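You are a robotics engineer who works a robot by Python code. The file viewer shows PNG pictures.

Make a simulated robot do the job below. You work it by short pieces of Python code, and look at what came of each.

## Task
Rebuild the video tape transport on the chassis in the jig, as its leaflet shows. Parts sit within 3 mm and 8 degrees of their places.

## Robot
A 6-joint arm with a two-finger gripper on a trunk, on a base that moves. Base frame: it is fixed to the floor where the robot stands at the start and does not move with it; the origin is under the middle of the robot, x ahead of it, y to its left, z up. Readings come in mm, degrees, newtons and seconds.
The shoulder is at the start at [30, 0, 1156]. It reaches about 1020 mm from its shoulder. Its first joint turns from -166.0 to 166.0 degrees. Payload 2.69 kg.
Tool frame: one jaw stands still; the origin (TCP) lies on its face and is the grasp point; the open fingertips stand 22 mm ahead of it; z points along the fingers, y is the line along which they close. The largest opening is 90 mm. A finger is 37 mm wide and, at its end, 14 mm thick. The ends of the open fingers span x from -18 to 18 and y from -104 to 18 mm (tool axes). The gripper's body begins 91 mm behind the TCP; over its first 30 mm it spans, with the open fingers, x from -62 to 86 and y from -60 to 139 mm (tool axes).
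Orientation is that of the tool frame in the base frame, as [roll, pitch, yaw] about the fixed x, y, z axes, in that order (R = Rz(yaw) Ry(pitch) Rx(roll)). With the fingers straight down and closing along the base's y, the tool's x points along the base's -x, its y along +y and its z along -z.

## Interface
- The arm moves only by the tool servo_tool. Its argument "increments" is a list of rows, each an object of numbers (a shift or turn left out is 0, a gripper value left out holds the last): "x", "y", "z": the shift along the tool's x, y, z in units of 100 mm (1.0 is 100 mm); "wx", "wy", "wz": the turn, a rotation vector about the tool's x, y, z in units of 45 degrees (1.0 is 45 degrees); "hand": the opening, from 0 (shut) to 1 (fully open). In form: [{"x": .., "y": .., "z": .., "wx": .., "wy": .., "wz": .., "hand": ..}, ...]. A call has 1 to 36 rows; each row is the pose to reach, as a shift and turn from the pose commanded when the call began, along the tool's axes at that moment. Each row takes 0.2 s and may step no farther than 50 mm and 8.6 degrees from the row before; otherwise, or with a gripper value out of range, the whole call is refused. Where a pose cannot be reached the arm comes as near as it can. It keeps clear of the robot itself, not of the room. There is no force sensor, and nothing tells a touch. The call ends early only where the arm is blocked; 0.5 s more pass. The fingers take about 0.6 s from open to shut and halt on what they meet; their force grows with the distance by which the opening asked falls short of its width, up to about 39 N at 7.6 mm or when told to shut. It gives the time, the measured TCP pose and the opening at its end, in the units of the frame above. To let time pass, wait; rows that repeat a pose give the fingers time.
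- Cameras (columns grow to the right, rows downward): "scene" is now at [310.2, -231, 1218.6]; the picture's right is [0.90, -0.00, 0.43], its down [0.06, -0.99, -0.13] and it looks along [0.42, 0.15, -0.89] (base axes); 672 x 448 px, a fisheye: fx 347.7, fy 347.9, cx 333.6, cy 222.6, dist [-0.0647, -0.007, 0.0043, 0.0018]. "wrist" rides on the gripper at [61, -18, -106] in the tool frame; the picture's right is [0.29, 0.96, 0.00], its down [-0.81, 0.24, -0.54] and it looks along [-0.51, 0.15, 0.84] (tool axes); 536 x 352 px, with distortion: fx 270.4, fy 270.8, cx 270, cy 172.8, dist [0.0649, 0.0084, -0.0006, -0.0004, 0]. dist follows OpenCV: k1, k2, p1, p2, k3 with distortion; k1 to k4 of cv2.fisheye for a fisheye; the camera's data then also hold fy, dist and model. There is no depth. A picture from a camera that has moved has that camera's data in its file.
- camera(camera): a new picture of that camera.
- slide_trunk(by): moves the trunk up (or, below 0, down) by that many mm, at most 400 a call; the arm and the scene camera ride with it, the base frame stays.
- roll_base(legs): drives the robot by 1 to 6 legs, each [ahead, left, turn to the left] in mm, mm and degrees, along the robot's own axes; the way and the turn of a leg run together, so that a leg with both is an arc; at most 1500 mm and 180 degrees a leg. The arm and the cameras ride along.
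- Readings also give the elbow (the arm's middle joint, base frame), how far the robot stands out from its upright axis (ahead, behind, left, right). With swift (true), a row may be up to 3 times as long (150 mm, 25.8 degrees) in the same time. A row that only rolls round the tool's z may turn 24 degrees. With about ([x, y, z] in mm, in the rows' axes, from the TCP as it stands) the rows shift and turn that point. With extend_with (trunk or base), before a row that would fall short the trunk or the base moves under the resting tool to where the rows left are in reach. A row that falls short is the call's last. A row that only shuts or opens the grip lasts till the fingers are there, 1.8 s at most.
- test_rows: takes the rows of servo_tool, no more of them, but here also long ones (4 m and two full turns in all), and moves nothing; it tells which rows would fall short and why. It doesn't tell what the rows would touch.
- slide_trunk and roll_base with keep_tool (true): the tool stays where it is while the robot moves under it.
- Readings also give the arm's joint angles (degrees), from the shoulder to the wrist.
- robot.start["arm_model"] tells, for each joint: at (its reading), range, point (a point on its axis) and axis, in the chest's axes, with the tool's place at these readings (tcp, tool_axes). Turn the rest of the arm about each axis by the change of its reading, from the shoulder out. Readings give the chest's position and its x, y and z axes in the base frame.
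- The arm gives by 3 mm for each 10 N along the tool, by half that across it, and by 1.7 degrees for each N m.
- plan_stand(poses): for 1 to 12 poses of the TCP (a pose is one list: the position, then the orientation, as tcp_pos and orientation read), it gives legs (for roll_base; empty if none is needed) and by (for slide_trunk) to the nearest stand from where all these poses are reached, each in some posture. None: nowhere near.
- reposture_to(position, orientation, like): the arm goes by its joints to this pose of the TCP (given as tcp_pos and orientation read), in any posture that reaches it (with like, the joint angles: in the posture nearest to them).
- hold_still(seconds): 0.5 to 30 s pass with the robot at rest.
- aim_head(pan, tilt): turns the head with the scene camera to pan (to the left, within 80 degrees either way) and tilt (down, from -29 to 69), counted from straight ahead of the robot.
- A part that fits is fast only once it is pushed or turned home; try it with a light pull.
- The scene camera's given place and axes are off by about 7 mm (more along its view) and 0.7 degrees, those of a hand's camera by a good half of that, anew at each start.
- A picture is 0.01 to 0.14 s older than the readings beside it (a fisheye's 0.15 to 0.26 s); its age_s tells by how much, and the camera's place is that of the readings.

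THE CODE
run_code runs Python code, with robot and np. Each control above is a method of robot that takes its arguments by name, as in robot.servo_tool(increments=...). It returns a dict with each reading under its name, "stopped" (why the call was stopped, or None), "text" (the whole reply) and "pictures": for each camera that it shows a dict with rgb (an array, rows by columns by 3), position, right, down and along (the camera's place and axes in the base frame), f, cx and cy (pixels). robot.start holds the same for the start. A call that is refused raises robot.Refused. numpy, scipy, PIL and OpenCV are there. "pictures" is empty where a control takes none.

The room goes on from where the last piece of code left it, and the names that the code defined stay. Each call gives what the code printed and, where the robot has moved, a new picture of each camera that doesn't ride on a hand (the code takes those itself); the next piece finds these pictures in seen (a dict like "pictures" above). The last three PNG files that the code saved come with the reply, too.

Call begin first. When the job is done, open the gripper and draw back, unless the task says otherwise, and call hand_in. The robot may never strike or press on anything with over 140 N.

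Request:
begin()

```text
The code runs in /workdir/runs/start0.
t: 0.0
tcp_pos: [271.2, -359.5, 1140.2]
orientation: [180.0, -0.2, 179.9]
gripper_width: 90.1
joint angles: [56.3, 8.0, 0.0, 115.3, 0.0, 56.6, -56.3]
elbow: [81.5, -80.4, 1552.5]
trunk travel left (down, up): [-225.0, 315.0]
robot x, y, heading: [-0.9, 0.7, 0.2]
stands out: [346.0, 270.0, 270.0, 467.0]
chest position: [2.0, -2.1, 1154.8]
chest axes: [[1.0, 0.0, -0.0014], [0.0, 1.0, 0.0015], [0.0014, -0.0015, 1.0]]
head pan, tilt: [-25.3, -8.3]
at 0 s; pictures: scene
```

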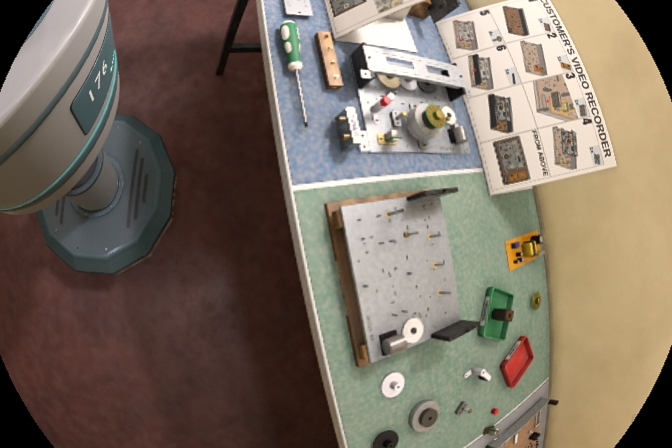

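```python
import json, time
from PIL import Image
s=robot.start
for k,v in s.items():
    if k!='pictures': print(k, v)
for k,p in s['pictures'].items():
    print(k,{a:b for a,b in p.items() if a!='rgb'})
r=robot.camera(camera='wrist')
print(r['text'])
p=r['pictures']['wrist']
print({a:b for a,b in p.items() if a!='rgb'})
Image.fromarray(p['rgb']).resize((1072,704),Image.LANCZOS).save('w.png')
Image.fromarray(s['pictures']['scene']['rgb']).rotate(90,expand=True).resize((448*2,672*2),Image.LANCZOS).save('s.png')
```

```text
stopped None
text t: 0.0
tcp_pos: [271.2, -359.5, 1140.2]
orientation: [180.0, -0.2, 179.9]
gripper_width: 90.1
joint angles: [56.3, 8.0, 0.0, 115.3, 0.0, 56.6, -56.3]
elbow: [81.5, -80.4, 1552.5]
trunk travel left (down, up): [-225.0, 315.0]
robot x, y, heading: [-0.9, 0.7, 0.2]
stands out: [346.0, 270.0, 270.0, 467.0]
chest position: [2.0, -2.1, 1154.8]
chest axes: [[1.0, 0.0, -0.0014], [0.0, 1.0, 0.0015], [0.0014, -0.0015, 1.0]]
head pan, tilt: [-25.3, -8.3]
t 0.0
tcp_pos [271.2, -359.5, 1140.2]
orientation [180.0, -0.2, 179.9]
gripper_width 90.1
joint angles [56.3, 8.0, 0.0, 115.3, 0.0, 56.6, -56.3]
elbow [81.5, -80.4, 1552.5]
trunk travel left (down, up) [-225.0, 315.0]
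robot x, y, heading [-0.9, 0.7, 0.2]
stands out [346.0, 270.0, 270.0, 467.0]
chest position [2.0, -2.1, 1154.8]
chest axes [[1.0, 0.0, -0.0014], [0.0, 1.0, 0.0015], [0.0014, -0.0015, 1.0]]
head pan, tilt [-25.3, -8.3]
arm_model {'at': [56.34, 8.03, 0.0, 115.35, 0.0, 56.59, -56.35], 'range': [[-164.0, 164.0], [-84.0, 118.0], [0.0, 0.0], [2.0, 147.0], [-164.0, 164.0], [-115.0, 115.0], [-172.0, 172.0]], 'point': [[28.6, 1.5, -172.4], [28.4, 1.7, 0.7], [37.6, -12.2, 121.2], [80.9, -77.4, 397.0], [148.5, -178.8, 364.4], [266.5, -356.0, 224.7], [266.6, -356.1, 154.7]], 'axis': [[0.0014, -0.0015, -1.0], [0.8324, 0.5542, 0.0003], [0.0, 0.0, 0.0], [0.8324, 0.5542, 0.0003], [0.4636, -0.6959, -0.5484], [0.8323, 0.5543, 0.0003], [0.0017, -0.0021, -1.0]], 'slides': [False, False, False, False, False, False, False], 'tcp': [266.9, -356.5, -13.3], 'tool_axes': [[-1.0, -0.0001, -0.0017], [-0.0001, 1.0, -0.0021], [0.0017, -0.0021, -1.0]]}
scene {'position': array([ 310.2, -231. , 1218.6]), 'right': array([ 9.042e-01, -3.000e-04,  4.271e-01]), 'down': array([ 0.0621, -0.9893, -0.1321]), 'along': array([ 0.4226,  0.146 , -0.8945]), 'f': 347.7, 'cx': 333.6, 'cy': 222.6, 'fy': 347.9, 'dist': array([-0.0647, -0.007 ,  0.0043,  0.0018]), 'model': 'fisheye', 'age_s': 0.242}
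wrist {'position': array([ 208.5, -378.5, 1246.1]), 'right': array([-0.2878,  0.9577,  0.0014]), 'down': array([0.8088, 0.2422, 0.536 ]), 'along': array([ 0.513 ,  0.1554, -0.8443]), 'f': 270.4, 'cx': 270.0, 'cy': 172.8, 'fy': 270.8, 'dist': array([ 0.0649,  0.0084, -0.0006, -0.0004,  0.    ]), 'model': 'radial', 'age_s': 0.033}
taken
{'position': array([ 208.5, -378.5, 1246.1]), 'right': array([-0.2878,  0.9577,  0.0014]), 'down': array([0.8088, 0.2422, 0.536 ]), 'along': array([ 0.513 ,  0.1554, -0.8443]), 'f': 270.4, 'cx': 270.0, 'cy': 172.8, 'fy': 270.8, 'dist': array([ 0.0649,  0.0084, -0.0006, -0.0004,  0.    ]), 'model': 'radial', 'age_s': 0.033}
at 0 s; pictures: w.png, s.png
```

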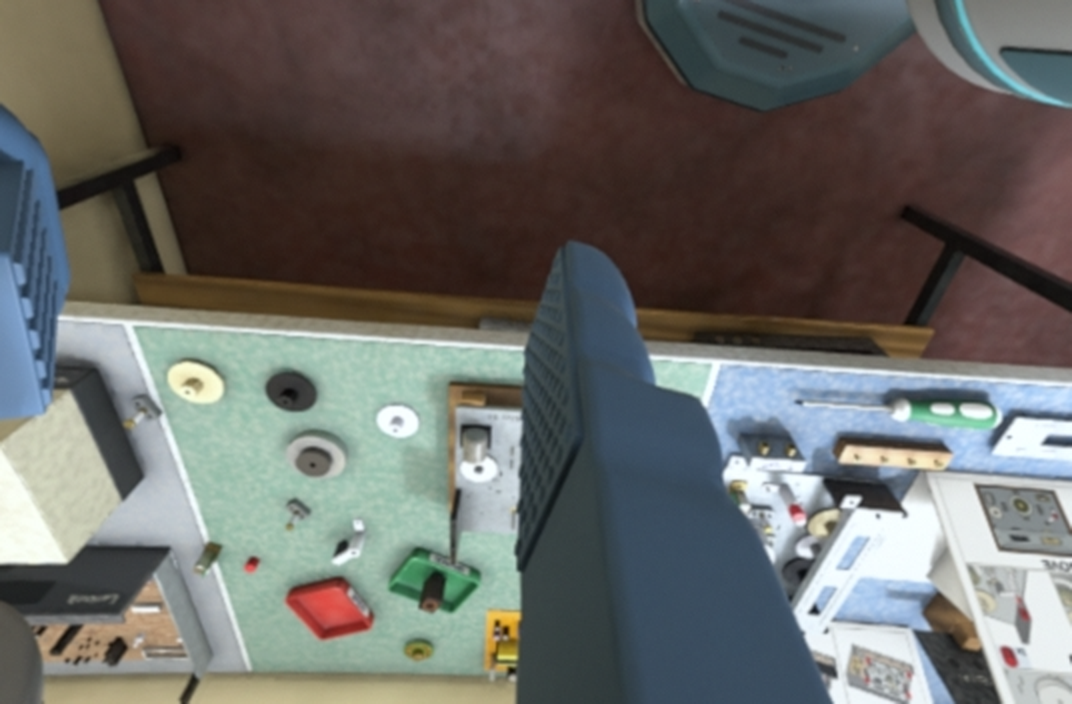

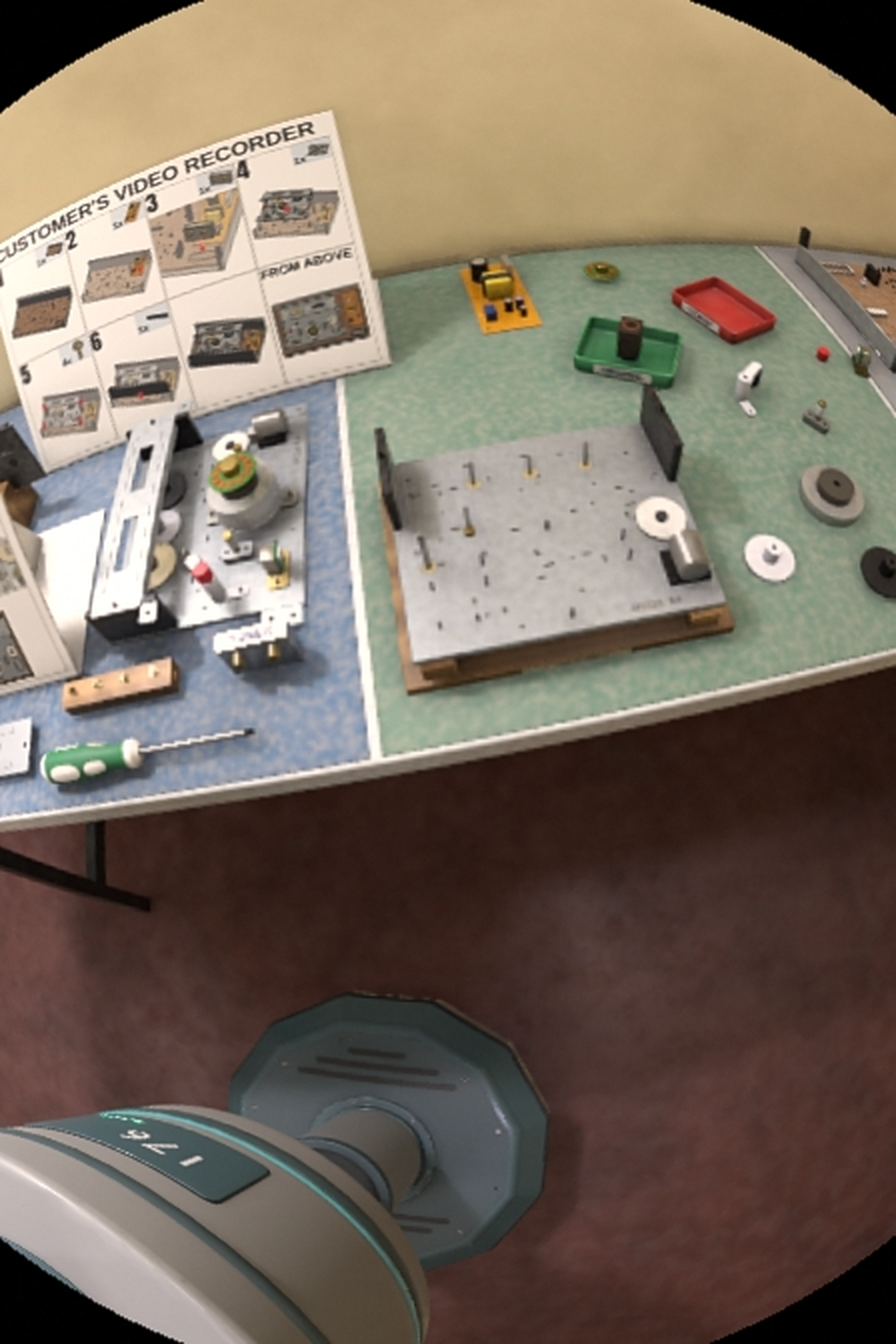

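```python
import cv2
from scipy.spatial.transform import Rotation as Rot
np.set_printoptions(precision=3,suppress=True,linewidth=150)
def save(p,name,scale=2,rot=0,crop=None):
    a=p['rgb'] if isinstance(p,dict) else p
    if crop is not None:
        a=a[crop[1]:crop[3],crop[0]:crop[2]]
    im=Image.fromarray(a)
    im=im.resize((int(im.width*scale),int(im.height*scale)),Image.LANCZOS)
    if rot: im=im.rotate(rot,expand=True)
    im.save(name)
def cam(c):
    return robot.camera(camera=c)['pictures'][c]
r=robot.aim_head(pan=0,tilt=-8.3)
print(r['text'])
p=cam('scene'); print({a:b for a,b in p.items() if a!='rgb'})
save(p,'s.png',2,90)
```

```text
t: 1.3
tcp_pos: [271.3, -359.6, 1140.0]
orientation: [180.0, -0.2, 179.9]
gripper_width: 90.1
joint angles: [56.3, 8.1, 0.0, 115.3, 0.0, 56.6, -56.3]
elbow: [81.4, -78.9, 1552.0]
trunk travel left (down, up): [-225.0, 315.0]
robot x, y, heading: [-0.9, 0.7, 0.2]
stands out: [329.0, 270.0, 270.0, 467.0]
chest position: [2.0, -2.1, 1154.8]
chest axes: [[1.0, 0.0, -0.0014], [0.0, 1.0, 0.0015], [0.0014, -0.0015, 1.0]]
head pan, tilt: [0.1, -8.3]
{'position': array([ 270.3, -231.3, 1209.5]), 'right': array([ 1.   ,  0.   , -0.004]), 'down': array([-0.   , -0.989, -0.147]), 'along': array([-0.004,  0.147, -0.989]), 'f': 347.7, 'cx': 333.6, 'cy': 222.6, 'fy': 347.9, 'dist': array([-0.065, -0.007,  0.004,  0.002]), 'model': 'fisheye', 'age_s': 0.232}
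at 1 s; pictures: scene, s.png
```

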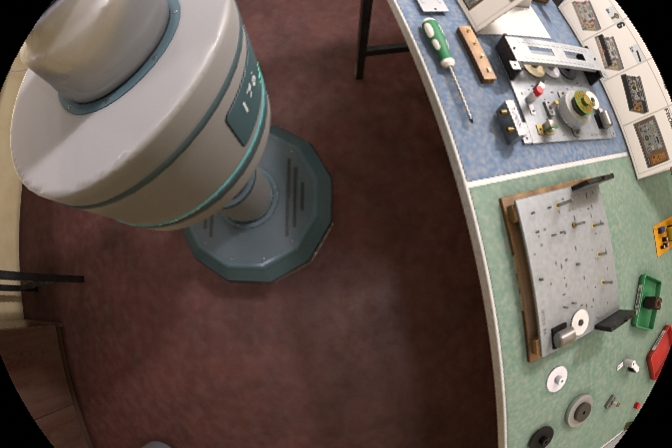

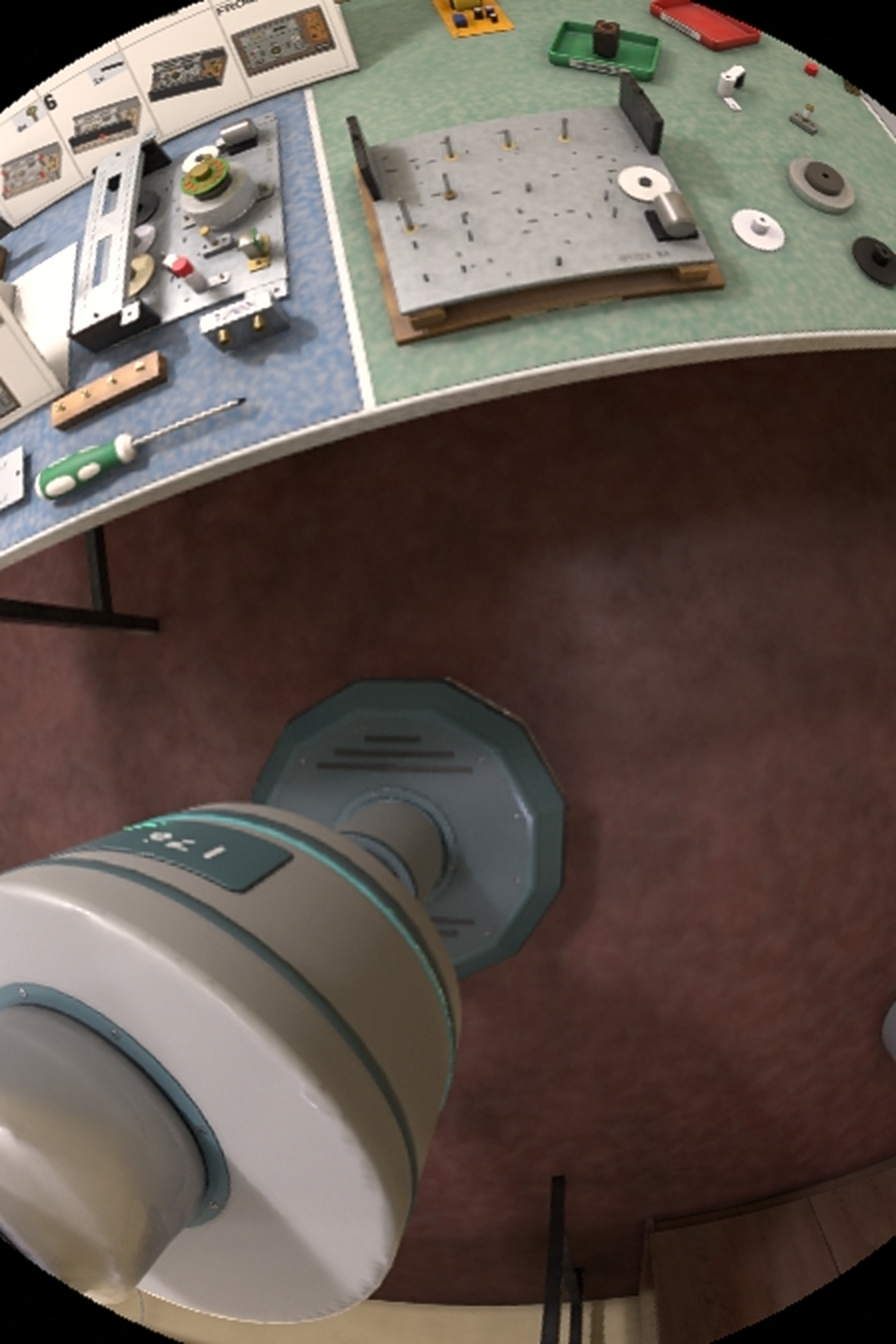

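```python
def Kd(p):
    K=np.array([[p['f'],0,p['cx']],[0,p.get('fy',p['f']),p['cy']],[0,0,1.]])
    return K,np.array(p['dist'],float)
def Rc(p):
    return np.array([p['right'],p['down'],p['along']]).T
def ray(p,uv):
    K,d=Kd(p)
    uv=np.array(uv,float).reshape(-1,1,2)
    if p['model']=='fisheye':
        n=cv2.fisheye.undistortPoints(uv,K,d.reshape(4,1))
    else:
        n=cv2.undistortPointsIter(uv,K,d,None,None,(3,50,1e-9))
    n=n.reshape(-1,2)
    v=np.c_[n,np.ones(len(n))]@Rc(p).T
    v/=np.linalg.norm(v,axis=1)[:,None]
    return v if len(v)>1 else v[0]
def proj(p,X):
    K,d=Kd(p)
    X=np.array(X,float).reshape(-1,3)
    c=(X-p['position'])@Rc(p)
    if p['model']=='fisheye':
        r=np.hypot(c[:,0],c[:,1]); th=np.arctan2(r,c[:,2])
        td=th*(1+d[0]*th**2+d[1]*th**4+d[2]*th**6+d[3]*th**8)
        s=td/np.maximum(r,1e-9)
        uv=np.c_[K[0,0]*c[:,0]*s+K[0,2],K[1,1]*c[:,1]*s+K[1,2]]
    else:
        z=np.maximum(c[:,2],1e-3)
        x=c[:,0]/z;y=c[:,1]/z;r2=x*x+y*y
        k=1+d[0]*r2+d[1]*r2**2+d[4]*r2**3
        xd=x*k+2*d[2]*x*y+d[3]*(r2+2*x*x); yd=y*k+d[2]*(r2+2*y*y)+2*d[3]*x*y
        uv=np.c_[K[0,0]*xd+K[0,2],K[1,1]*yd+K[1,2]]
    return uv if len(uv)>1 else uv[0]
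def hit(p,uv,z):
    v=np.atleast_2d(ray(p,uv)); t=(z-p['position'][2])/v[:,2]
    X=p['position']+v*t[:,None]
    return X if len(X)>1 else X[0]
def tri(obs):
    A=np.zeros((3,3));b=np.zeros(3)
    for p,uv in obs:
        v=ray(p,uv);M=np.eye(3)-np.outer(v,v);A+=M;b+=M@p['position']
    X=np.linalg.solve(A,b)
    return X,[np.round(proj(p,X)-np.array(uv),1) for p,uv in obs]
s0=robot.start['pictures']['scene']; w0=robot.start['pictures']['wrist']
print(tri([(s0,(394,385)),(w0,(199,210))]))
print(tri([(s0,(495,411)),(w0,(126,282))]))
print(tri([(s0,(306,125)),(w0,(399,201))]))
r=robot.aim_head(pan=-45,tilt=-29)
p=cam('scene'); print({a:b for a,b in p.items() if a!='rgb'})
save(p,'s.png',2,90)
```

```text
(array([ 623.395, -414.254,  784.631]), [array([1.4, 0.5]), array([ 0.7, -0.9])])
(array([ 908.727, -553.345,  787.107]), [array([1.7, 0.4]), array([ 1.1, -1.7])])
(array([458.658, -36.18 , 817.975]), [array([ 0., -0.]), array([-0., -0.])])
{'position': array([ 323. , -201.3, 1250.5]), 'right': array([ 0.709, -0.001,  0.706]), 'down': array([ 0.338, -0.877, -0.341]), 'along': array([ 0.619,  0.48 , -0.621]), 'f': 347.7, 'cx': 333.6, 'cy': 222.6, 'fy': 347.9, 'dist': array([-0.065, -0.007,  0.004,  0.002]), 'model': 'fisheye', 'age_s': 0.219}
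at 3 s; pictures: scene, s.png
```

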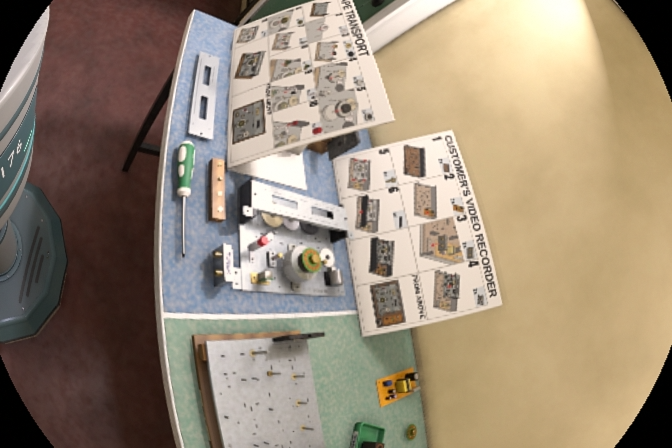

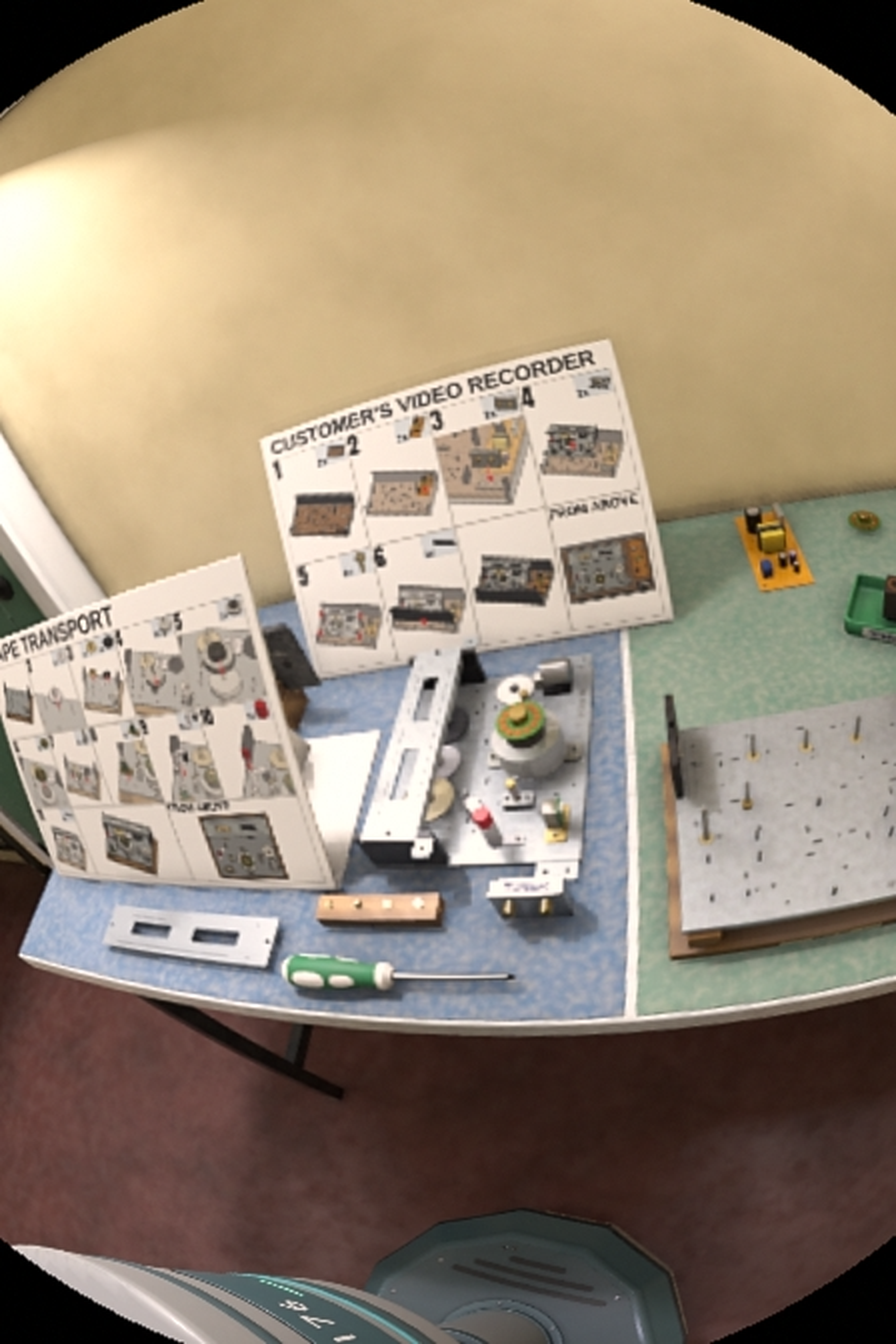

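```python
ST={}
def upd(r):
    ST['r']=r
    ST['p']=np.array(r['tcp_pos'],float); ST['R']=Rot.from_euler('xyz',r['orientation'],degrees=True).as_matrix()
    ST['w']=r['gripper_width']
    return r
upd(robot.hold_still(seconds=0.5))
def RD(yaw=0,tx=0,ty=0):
    # fingers down; yaw 0: tool x=-X, y=+Y ; yaw about base z; tx,ty extra tilts about the tool's axes
    return Rot.from_euler('z',yaw,degrees=True).as_matrix()@np.diag([-1.,1,-1])@Rot.from_rotvec(np.radians([tx,ty,0])).as_matrix()
def rows_to(p0,R0,p1,R1,step=40,astep=7.5,hand=None,n=None):
    d=R0.T@(np.array(p1,float)-p0); w=Rot.from_matrix(R0.T@R1).as_rotvec(degrees=True)
    if n is None: n=int(max(1,np.ceil(np.linalg.norm(d)/step),np.ceil(np.linalg.norm(w)/astep)))
    rows=[]
    for i in range(1,n+1):
        a=i/n
        row=dict(x=d[0]*a/100,y=d[1]*a/100,z=d[2]*a/100,wx=w[0]*a/45,wy=w[1]*a/45,wz=w[2]*a/45)
        if hand is not None: row['hand']=hand
        rows.append({k:float(v) for k,v in row.items()})
    return rows
def show():
    r=ST['r']; print('t',r['t'],'tcp',r['tcp_pos'],'ori',r['orientation'],'w',r['gripper_width'],'J',r['joint angles'],'stop',r['stopped'])
CM={'p':ST['p'].copy(),'R':ST['R'].copy()}
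rows=rows_to(CM['p'],CM['R'],CM['p']+[50,50,30],RD(0))
r=upd(robot.servo_tool(increments=rows)); print(r['text']); print(r['pictures'].keys())
p=cam('scene'); print({a:b for a,b in p.items() if a!='rgb'})
```

```text
t: 5.0
tcp_pos: [317.6, -307.6, 1174.7]
orientation: [180.0, -0.2, 179.9]
gripper_width: 90.1
joint angles: [47.0, 4.6, 0.0, 113.9, 0.0, 61.5, -47.0]
elbow: [79.5, -50.6, 1559.5]
joints allow a turn about the tool's z of: [220.0, -120.0]
trunk travel left (down, up): [-225.0, 315.0]
robot x, y, heading: [-0.9, 0.7, 0.2]
stands out: [400.0, 270.0, 270.0, 415.0]
chest position: [2.1, -1.8, 1154.8]
chest axes: [[1.0, 0.0, -0.0015], [0.0, 1.0, 0.0012], [0.0015, -0.0012, 1.0]]
head pan, tilt: [-45.0, -28.6]
dict_keys([])
{'position': array([ 370.6, -149.5, 1284.9]), 'right': array([ 0.708, -0.002,  0.706]), 'down': array([ 0.338, -0.877, -0.341]), 'along': array([ 0.62 ,  0.48 , -0.621]), 'f': 347.7, 'cx': 333.6, 'cy': 222.6, 'fy': 347.9, 'dist': array([-0.065, -0.007,  0.004,  0.002]), 'model': 'fisheye', 'age_s': 0.229}
at 5 s; pictures: scene
```

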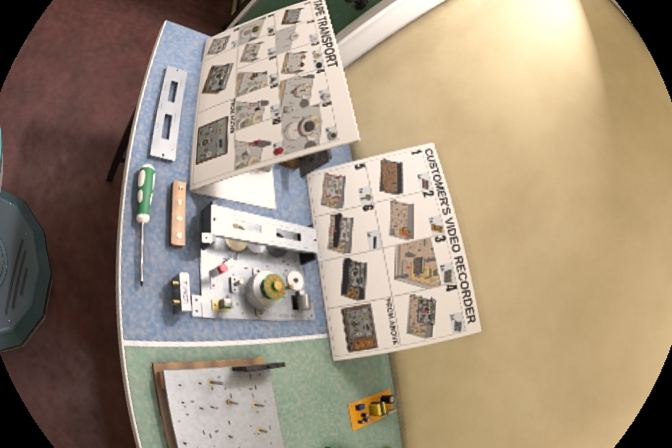

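```python
pB=seen['scene']
print(hit(pB,[(192,190),(207,38),(124,344),(166,21),(332,360),(311,173)],780))
rows=rows_to(ST['p'],ST['R'],ST['p']+[0,200,50],RD(0))
print(ST['p']+[0,200,50])
r=upd(robot.servo_tool(increments=rows)); show()
pC=cam('scene'); save(pC,'s.png',2,0)
```

```text
[[ 525.498  171.558  780.   ]
 [ 433.505  591.211  780.   ]
 [ 459.05  -112.86   780.   ]
 [ 311.561  571.504  780.   ]
 [ 869.405  -76.779  780.   ]
 [ 799.089  346.379  780.   ]]
[ 317.6 -107.6 1224.7]
t 7.4 tcp [318.6, -107.7, 1222.1] ori [179.8, 0.4, 179.9] w 90.1 J [20.6, -13.6, 0.0, 125.1, 0.2, 68.3, -20.6] stop None
at 7 s; pictures: scene, s.png
```

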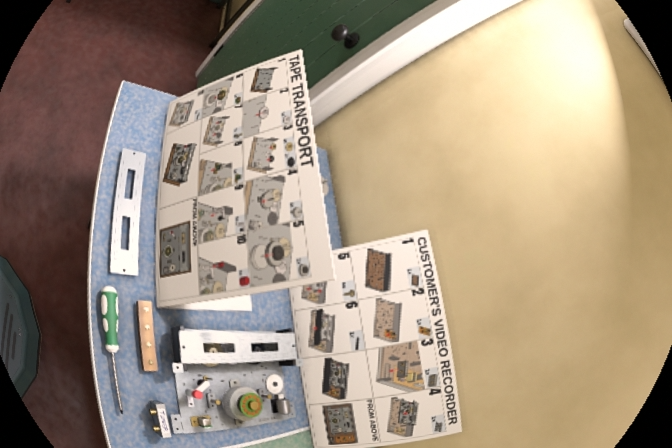

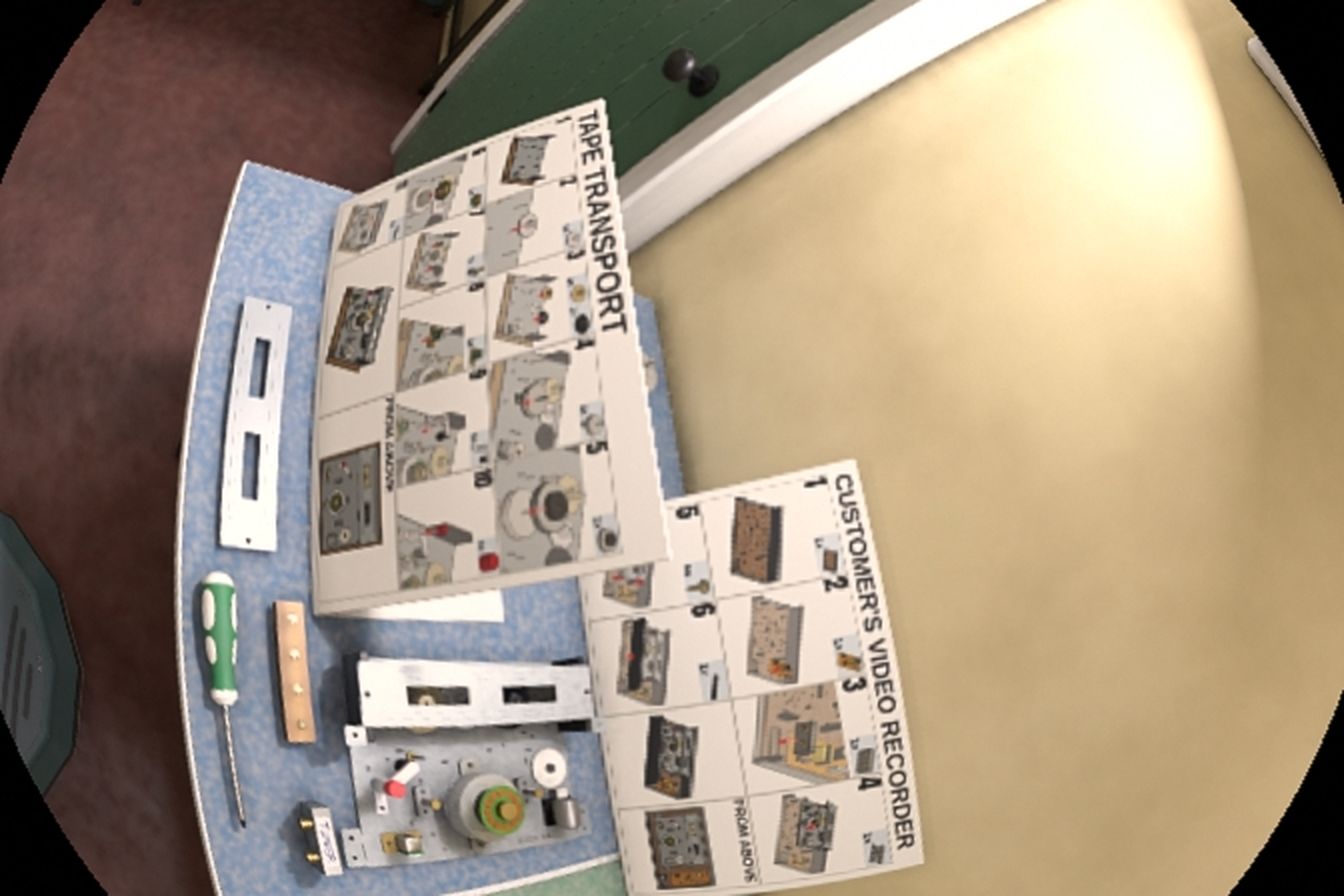

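```python
print(tri([(pB,(192,190)),(pC,(157.5,307))]))
print(tri([(pB,(359,139)),(pC,(334,279))]))
print(tri([(pB,(207,38)),(pC,(170,102))]))
print(tri([(pB,(434,143)),(pC,(427.5,230))]))
print(tri([(pB,(481,331)),(pC,(461.5,431))]))
print(tri([(pB,(166,21)),(pC,(123.5,80.5))]))
print(ray(pC,(302,49.5)),pC['position'])
```

```text
(array([520.454, 163.578, 792.39 ]), [array([-0.6, -0.2]), array([0.7, 0.2])])
(array([ 660.719,  193.599, 1046.605]), [array([-0.1, -0. ]), array([0.1, 0. ])])
(array([431.695, 560.699, 800.865]), [array([0.3, 0.1]), array([-0.3, -0.2])])
(array([ 921.045,  356.209, 1049.133]), [array([-0.2, -0. ]), array([0.2, 0. ])])
(array([1007.955,  -48.416, 1046.92 ]), [array([0., 0.]), array([-0.1,  0. ])])
(array([310.329, 584.247, 771.091]), [array([-0.1, -0. ]), array([0.1, 0. ])])
[ 0.317  0.843 -0.436] [ 371.2   50.9 1331.9]
at 7 s; pictures: none, as the robot has not moved
```

```python
def move(p1,R1=None,step=40,astep=7.5,hand=None,test=True,quiet=False,n=None):
    p0,R0=ST['p'],ST['R']
    if R1 is None: R1=R0
    rows=rows_to(p0,R0,p1,R1,step,astep,hand,n)
    assert len(rows)<=36
    r=upd(robot.servo_tool(increments=rows))
    if not quiet or r['stopped']: 
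        show(); print('   err',np.round(ST['p']-p1,1))
    return r
def test(p1,R1):
    rows=rows_to(ST['p'],ST['R'],p1,R1)
    print(robot.test_rows(increments=rows)['text'])
upd(robot.aim_head(pan=-60,tilt=0))
p=cam('scene')
off=ST['R'].T@(p['position']-ST['p']); print(off, ST['R'].T@p['along'])
LO=np.array([428,572,790.]); LU=np.array([92,-408,0.]); LU/=np.linalg.norm(LU); LV=np.array([141,30,257.]); LV-=LU*(LU@LV); LV/=np.linalg.norm(LV); LN=np.cross(LU,LV); print(LN)
Rl=RD(12.7)
def leafpose(u,v,d):
    c=LO+LU*u+LV*v+LN*d
    return c-Rl@off
print(leafpose(210,150,270))
test(leafpose(210,150,270),Rl)
```

```text
[ -85.589  115.141 -112.304] [-0.865 -0.001  0.502]
[-0.851 -0.192  0.489]
[257.872 200.344 940.603]
would fall short: row 7, 8, 9, 10, 11 (row 7: joint 3 at its end (1 is at the shoulder); short by 38.0 mm and 1.0 degrees; another posture of the arm reaches the last pose; with extend_with the robot looks for a place from which the rows are in reach)
at 9 s; pictures: scene
```

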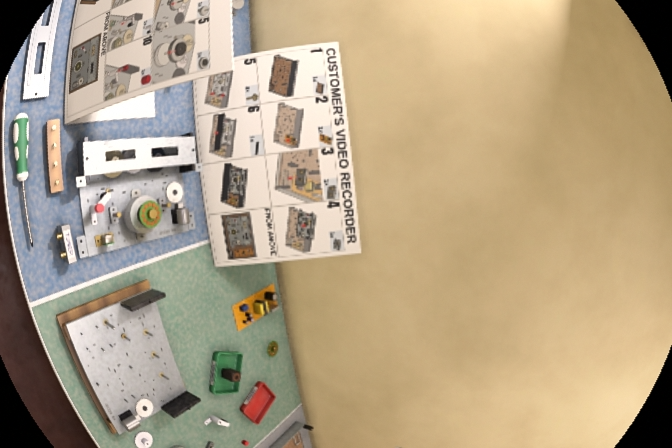

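```python
move([380,130,1100],Rl)
test(leafpose(210,170,200),Rl)
move(leafpose(210,170,200),Rl)
p=cam('scene'); save(p,'s.png',2.5,90)
```

```text
t 11.1 tcp [378.8, 129.1, 1100.1] ori [-179.7, 0.0, -166.8] w 90.1 J [-20.4, 3.4, 0.0, 128.3, -0.4, 48.2, 7.5] stop None
   err [-1.2 -0.9  0.1]
every row is in reach
t 12.8 tcp [325.6, 216.9, 922.6] ori [179.7, 0.1, -167.2] w 90.1 J [-36.2, 25.3, 0.0, 136.7, 0.2, 17.7, 23.3] stop None
   err [-1.4  1.  -1.2]
at 13 s; pictures: scene, s.png
```

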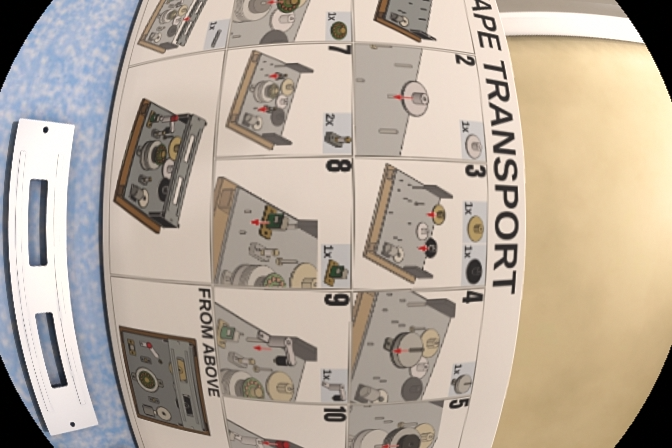

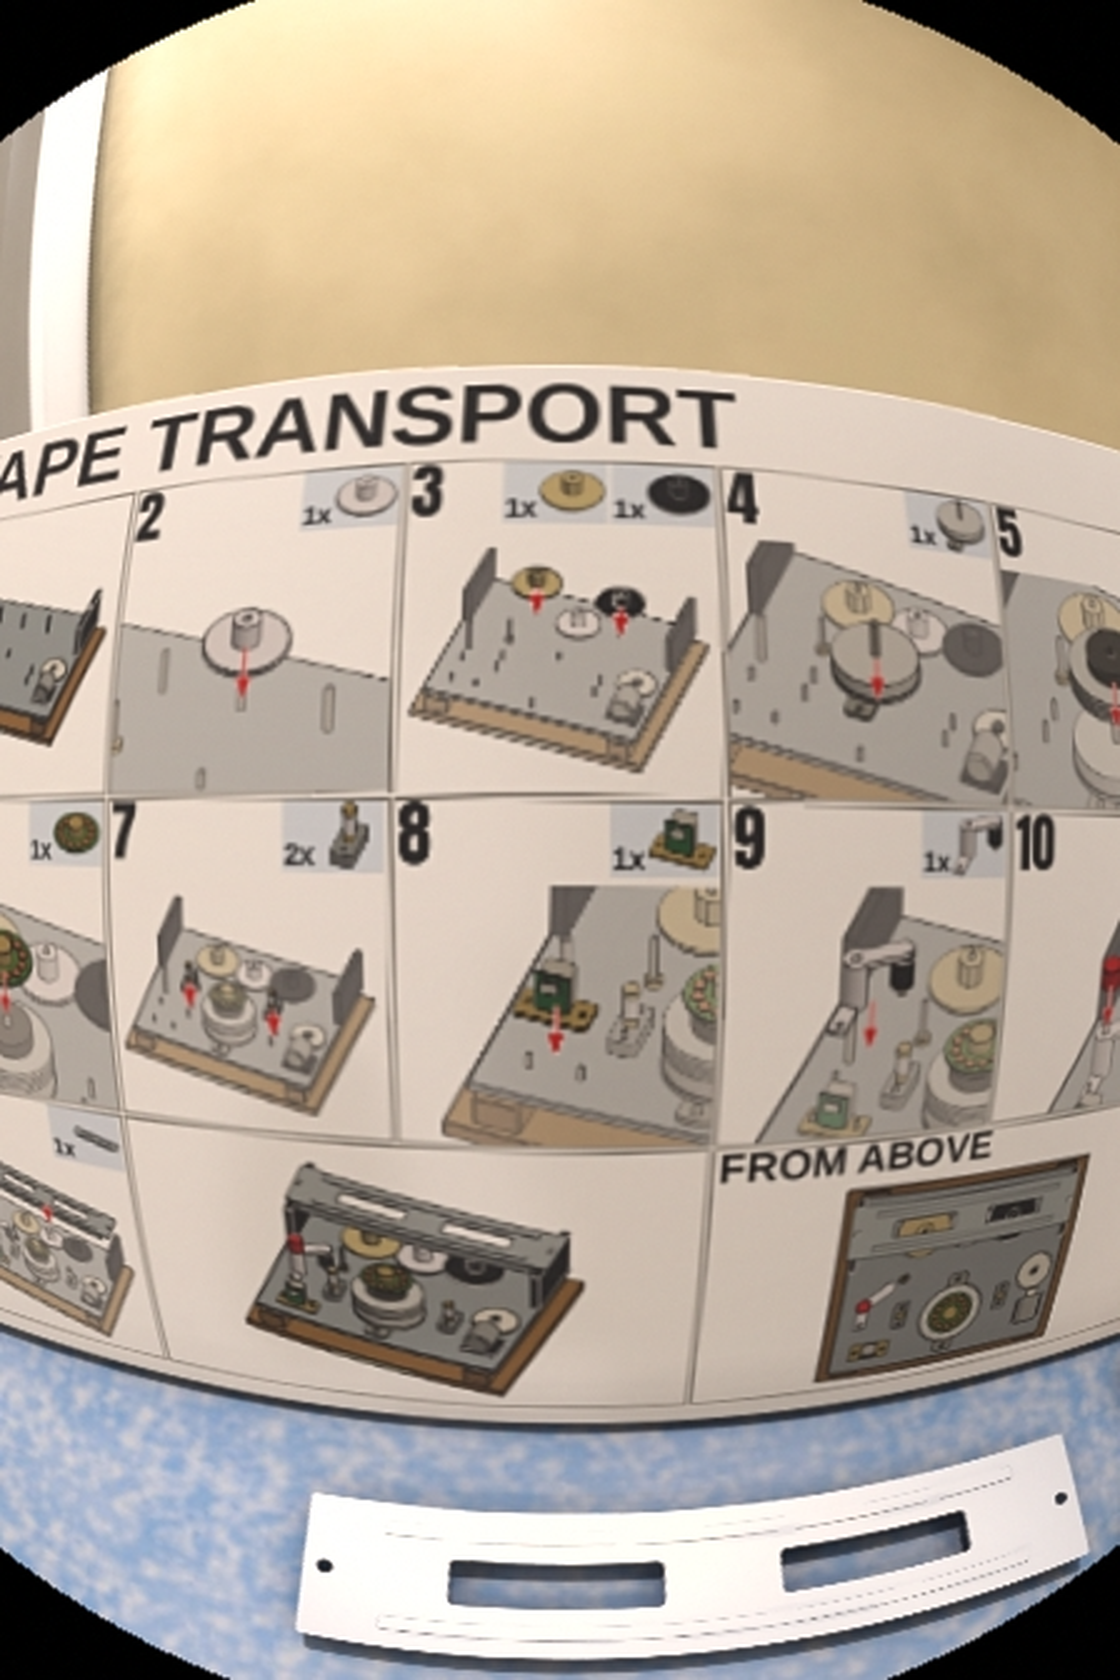

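```python
def rect(p,O,U,V,u0,u1,v0,v1,s=4):
    us=np.arange(u0,u1,1/s); vs=np.arange(v1,v0,-1/s)
    uu,vv=np.meshgrid(us,vs)
    X=O+uu[...,None]*U+vv[...,None]*V
    uv=proj(p,X.reshape(-1,3)).reshape(uu.shape+(2,)).astype(np.float32)
    return cv2.remap(p['rgb'],uv[...,0],uv[...,1],cv2.INTER_CUBIC)
LP={}
for u in (80,210,340):
    move(leafpose(u,185,140),Rl)
    upd(robot.hold_still(seconds=0.5))
    LP[u]=cam('scene')
    Image.fromarray(rect(LP[u],LO,LU,LV,u-100,u+100,80,290,6)).save(f'l{u}.png')
```

```text
t 14.1 tcp [359.9, 356.4, 905.3] ori [-179.6, -0.4, -167.4] w 90.1 J [-47.4, 36.5, 0.0, 115.7, -0.3, 28.1, 35.1] stop None
   err [ 3.3  0.5 -2.2]
t 15.9 tcp [383.8, 228.2, 908.2] ori [180.0, -0.3, -167.4] w 90.1 J [-32.8, 31.4, 0.0, 127.1, 0.2, 21.4, 20.1] stop None
   err [-1.4 -0.9  0.7]
t 17.8 tcp [415.8, 102.0, 906.1] ori [179.7, 0.3, -167.0] w 90.1 J [-14.6, 29.9, 0.0, 131.4, 1.0, 18.3, 0.6] stop None
   err [ 2.  -0.2 -1.4]
at 18 s; pictures: scene, l80.png, l210.png, l340.png
```

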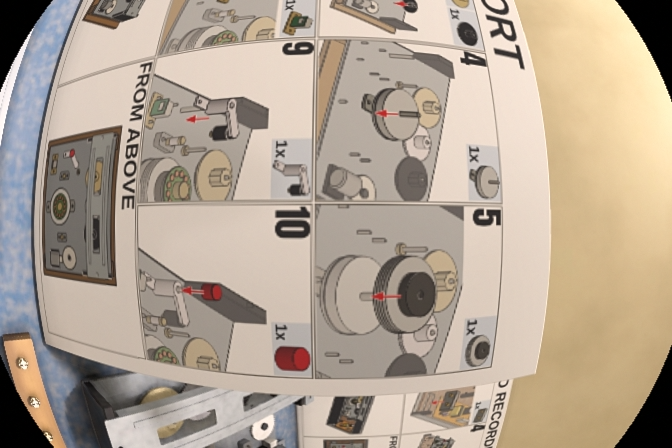

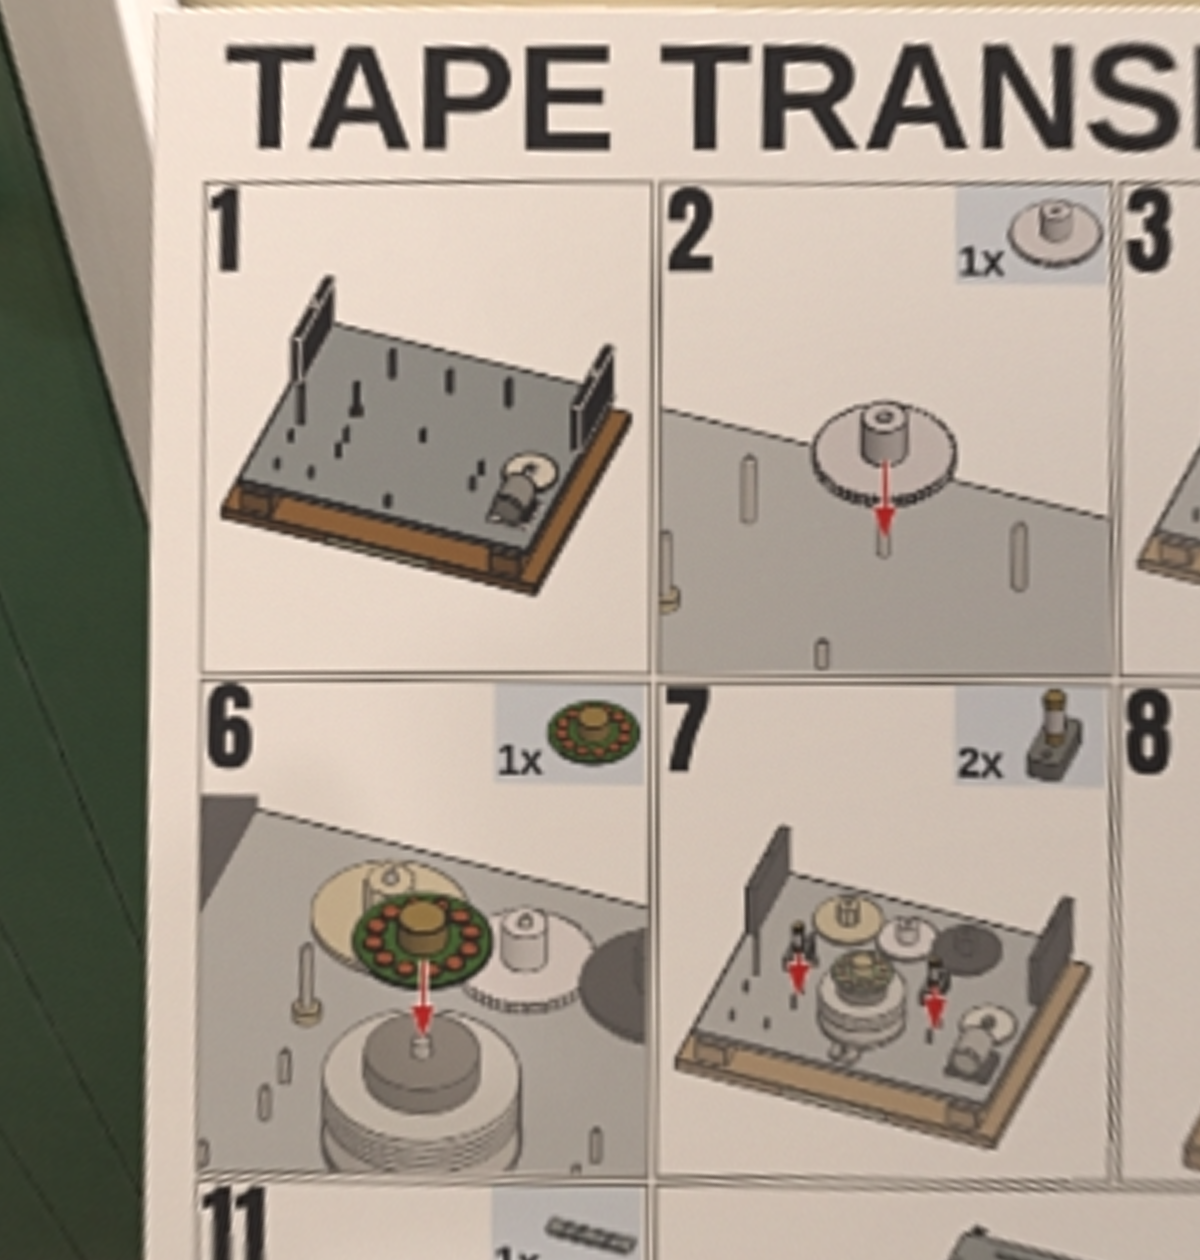

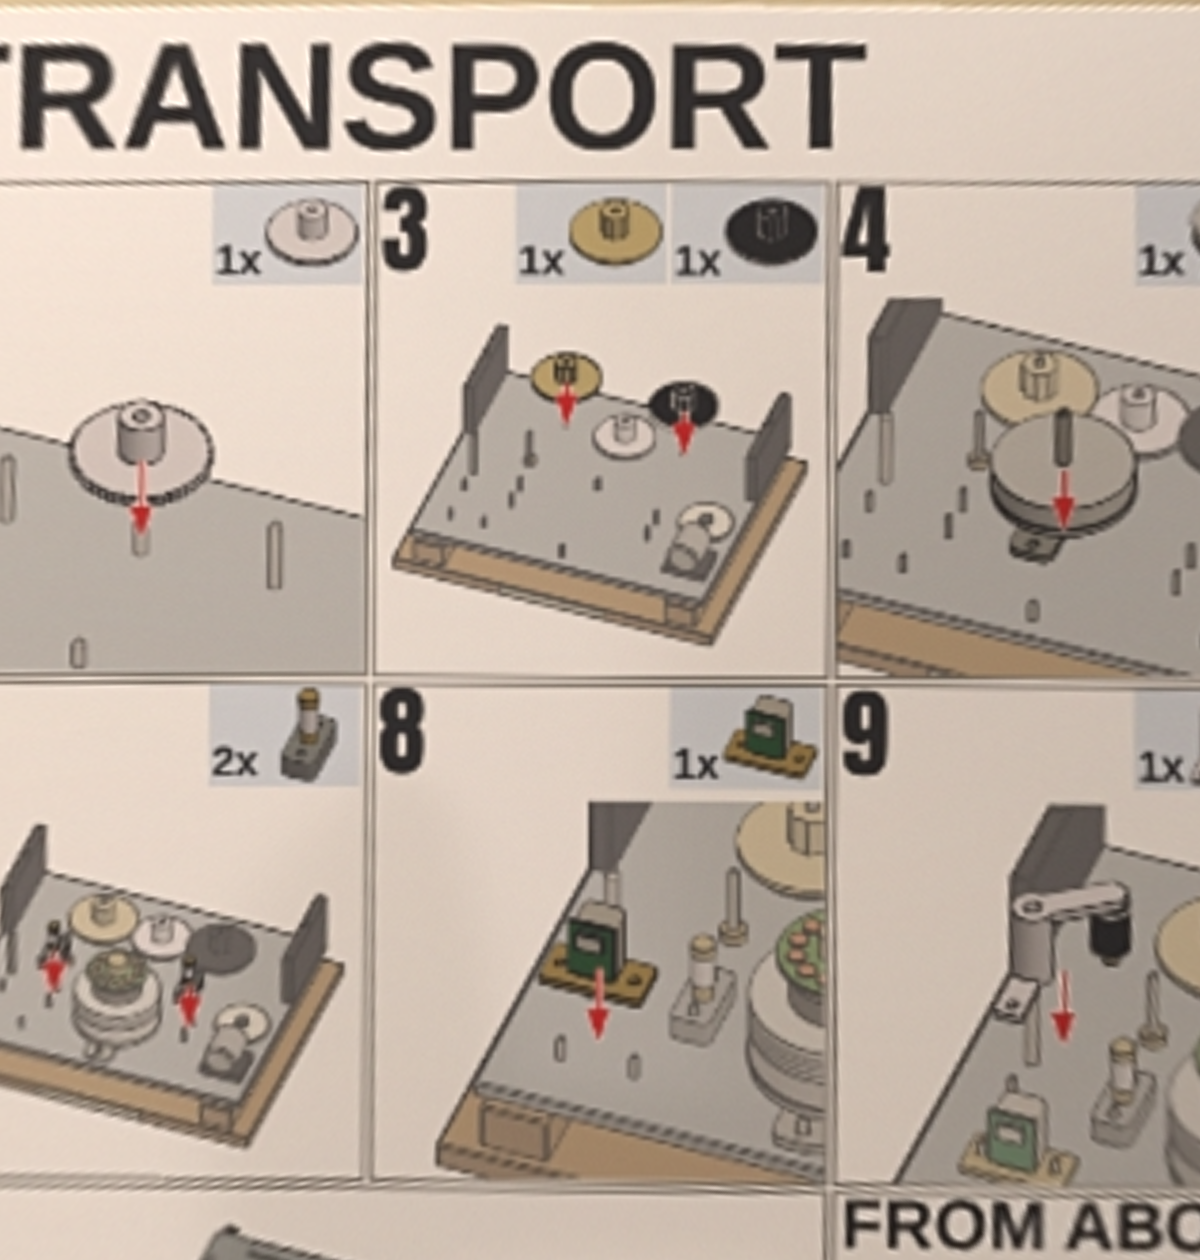

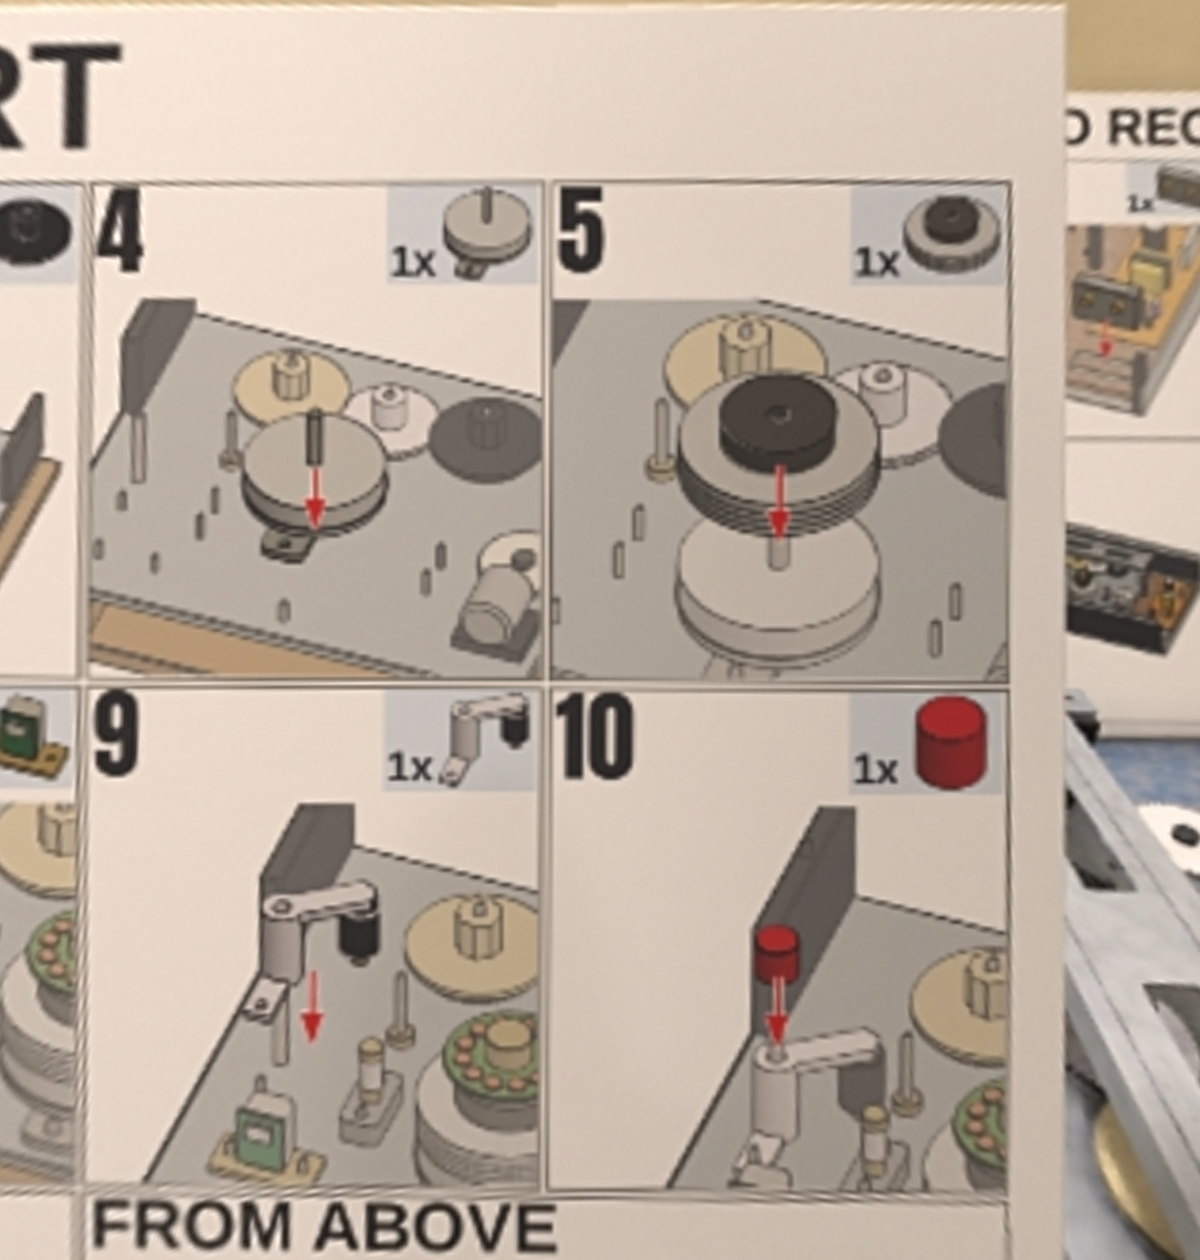

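```python
upd(robot.aim_head(pan=-38,tilt=0))
p=cam('scene')
off=ST['R'].T@(p['position']-ST['p']); print(off)
for u in (325,170,60):
    print(leafpose(u,110,125))
    move(leafpose(u,110,125),Rl)
    upd(robot.hold_still(seconds=0.5))
    LP[u]=cam('scene')
    Image.fromarray(rect(LP[u],LO,LU,LV,u-80,u+80,-10,100,8)).save(f'l{u}.png')
```

```text
[-59.482 115.064 -85.989]
[412.899 117.49  861.099]
t 20.4 tcp [411.8, 119.2, 862.0] ori [-180.0, -0.1, -167.4] w 90.1 J [-17.2, 36.8, 0.0, 130.2, 0.1, 12.9, 4.5] stop None
   err [-1.1  1.7  0.9]
[378.804 268.694 861.099]
t 22.2 tcp [379.6, 267.7, 864.1] ori [-179.9, -0.1, -167.5] w 90.1 J [-37.5, 39.0, 0.0, 123.2, -0.3, 17.8, 25.3] stop None
   err [ 0.8 -1.   3. ]
[354.608 375.999 861.099]
t 24.1 tcp [353.8, 376.8, 860.9] ori [-179.8, 0.1, -167.1] w 90.1 J [-49.5, 42.8, 0.0, 113.3, -0.7, 23.6, 37.2] stop None
   err [-0.8  0.8 -0.2]
at 25 s; pictures: scene, l325.png, l170.png, l60.png
```

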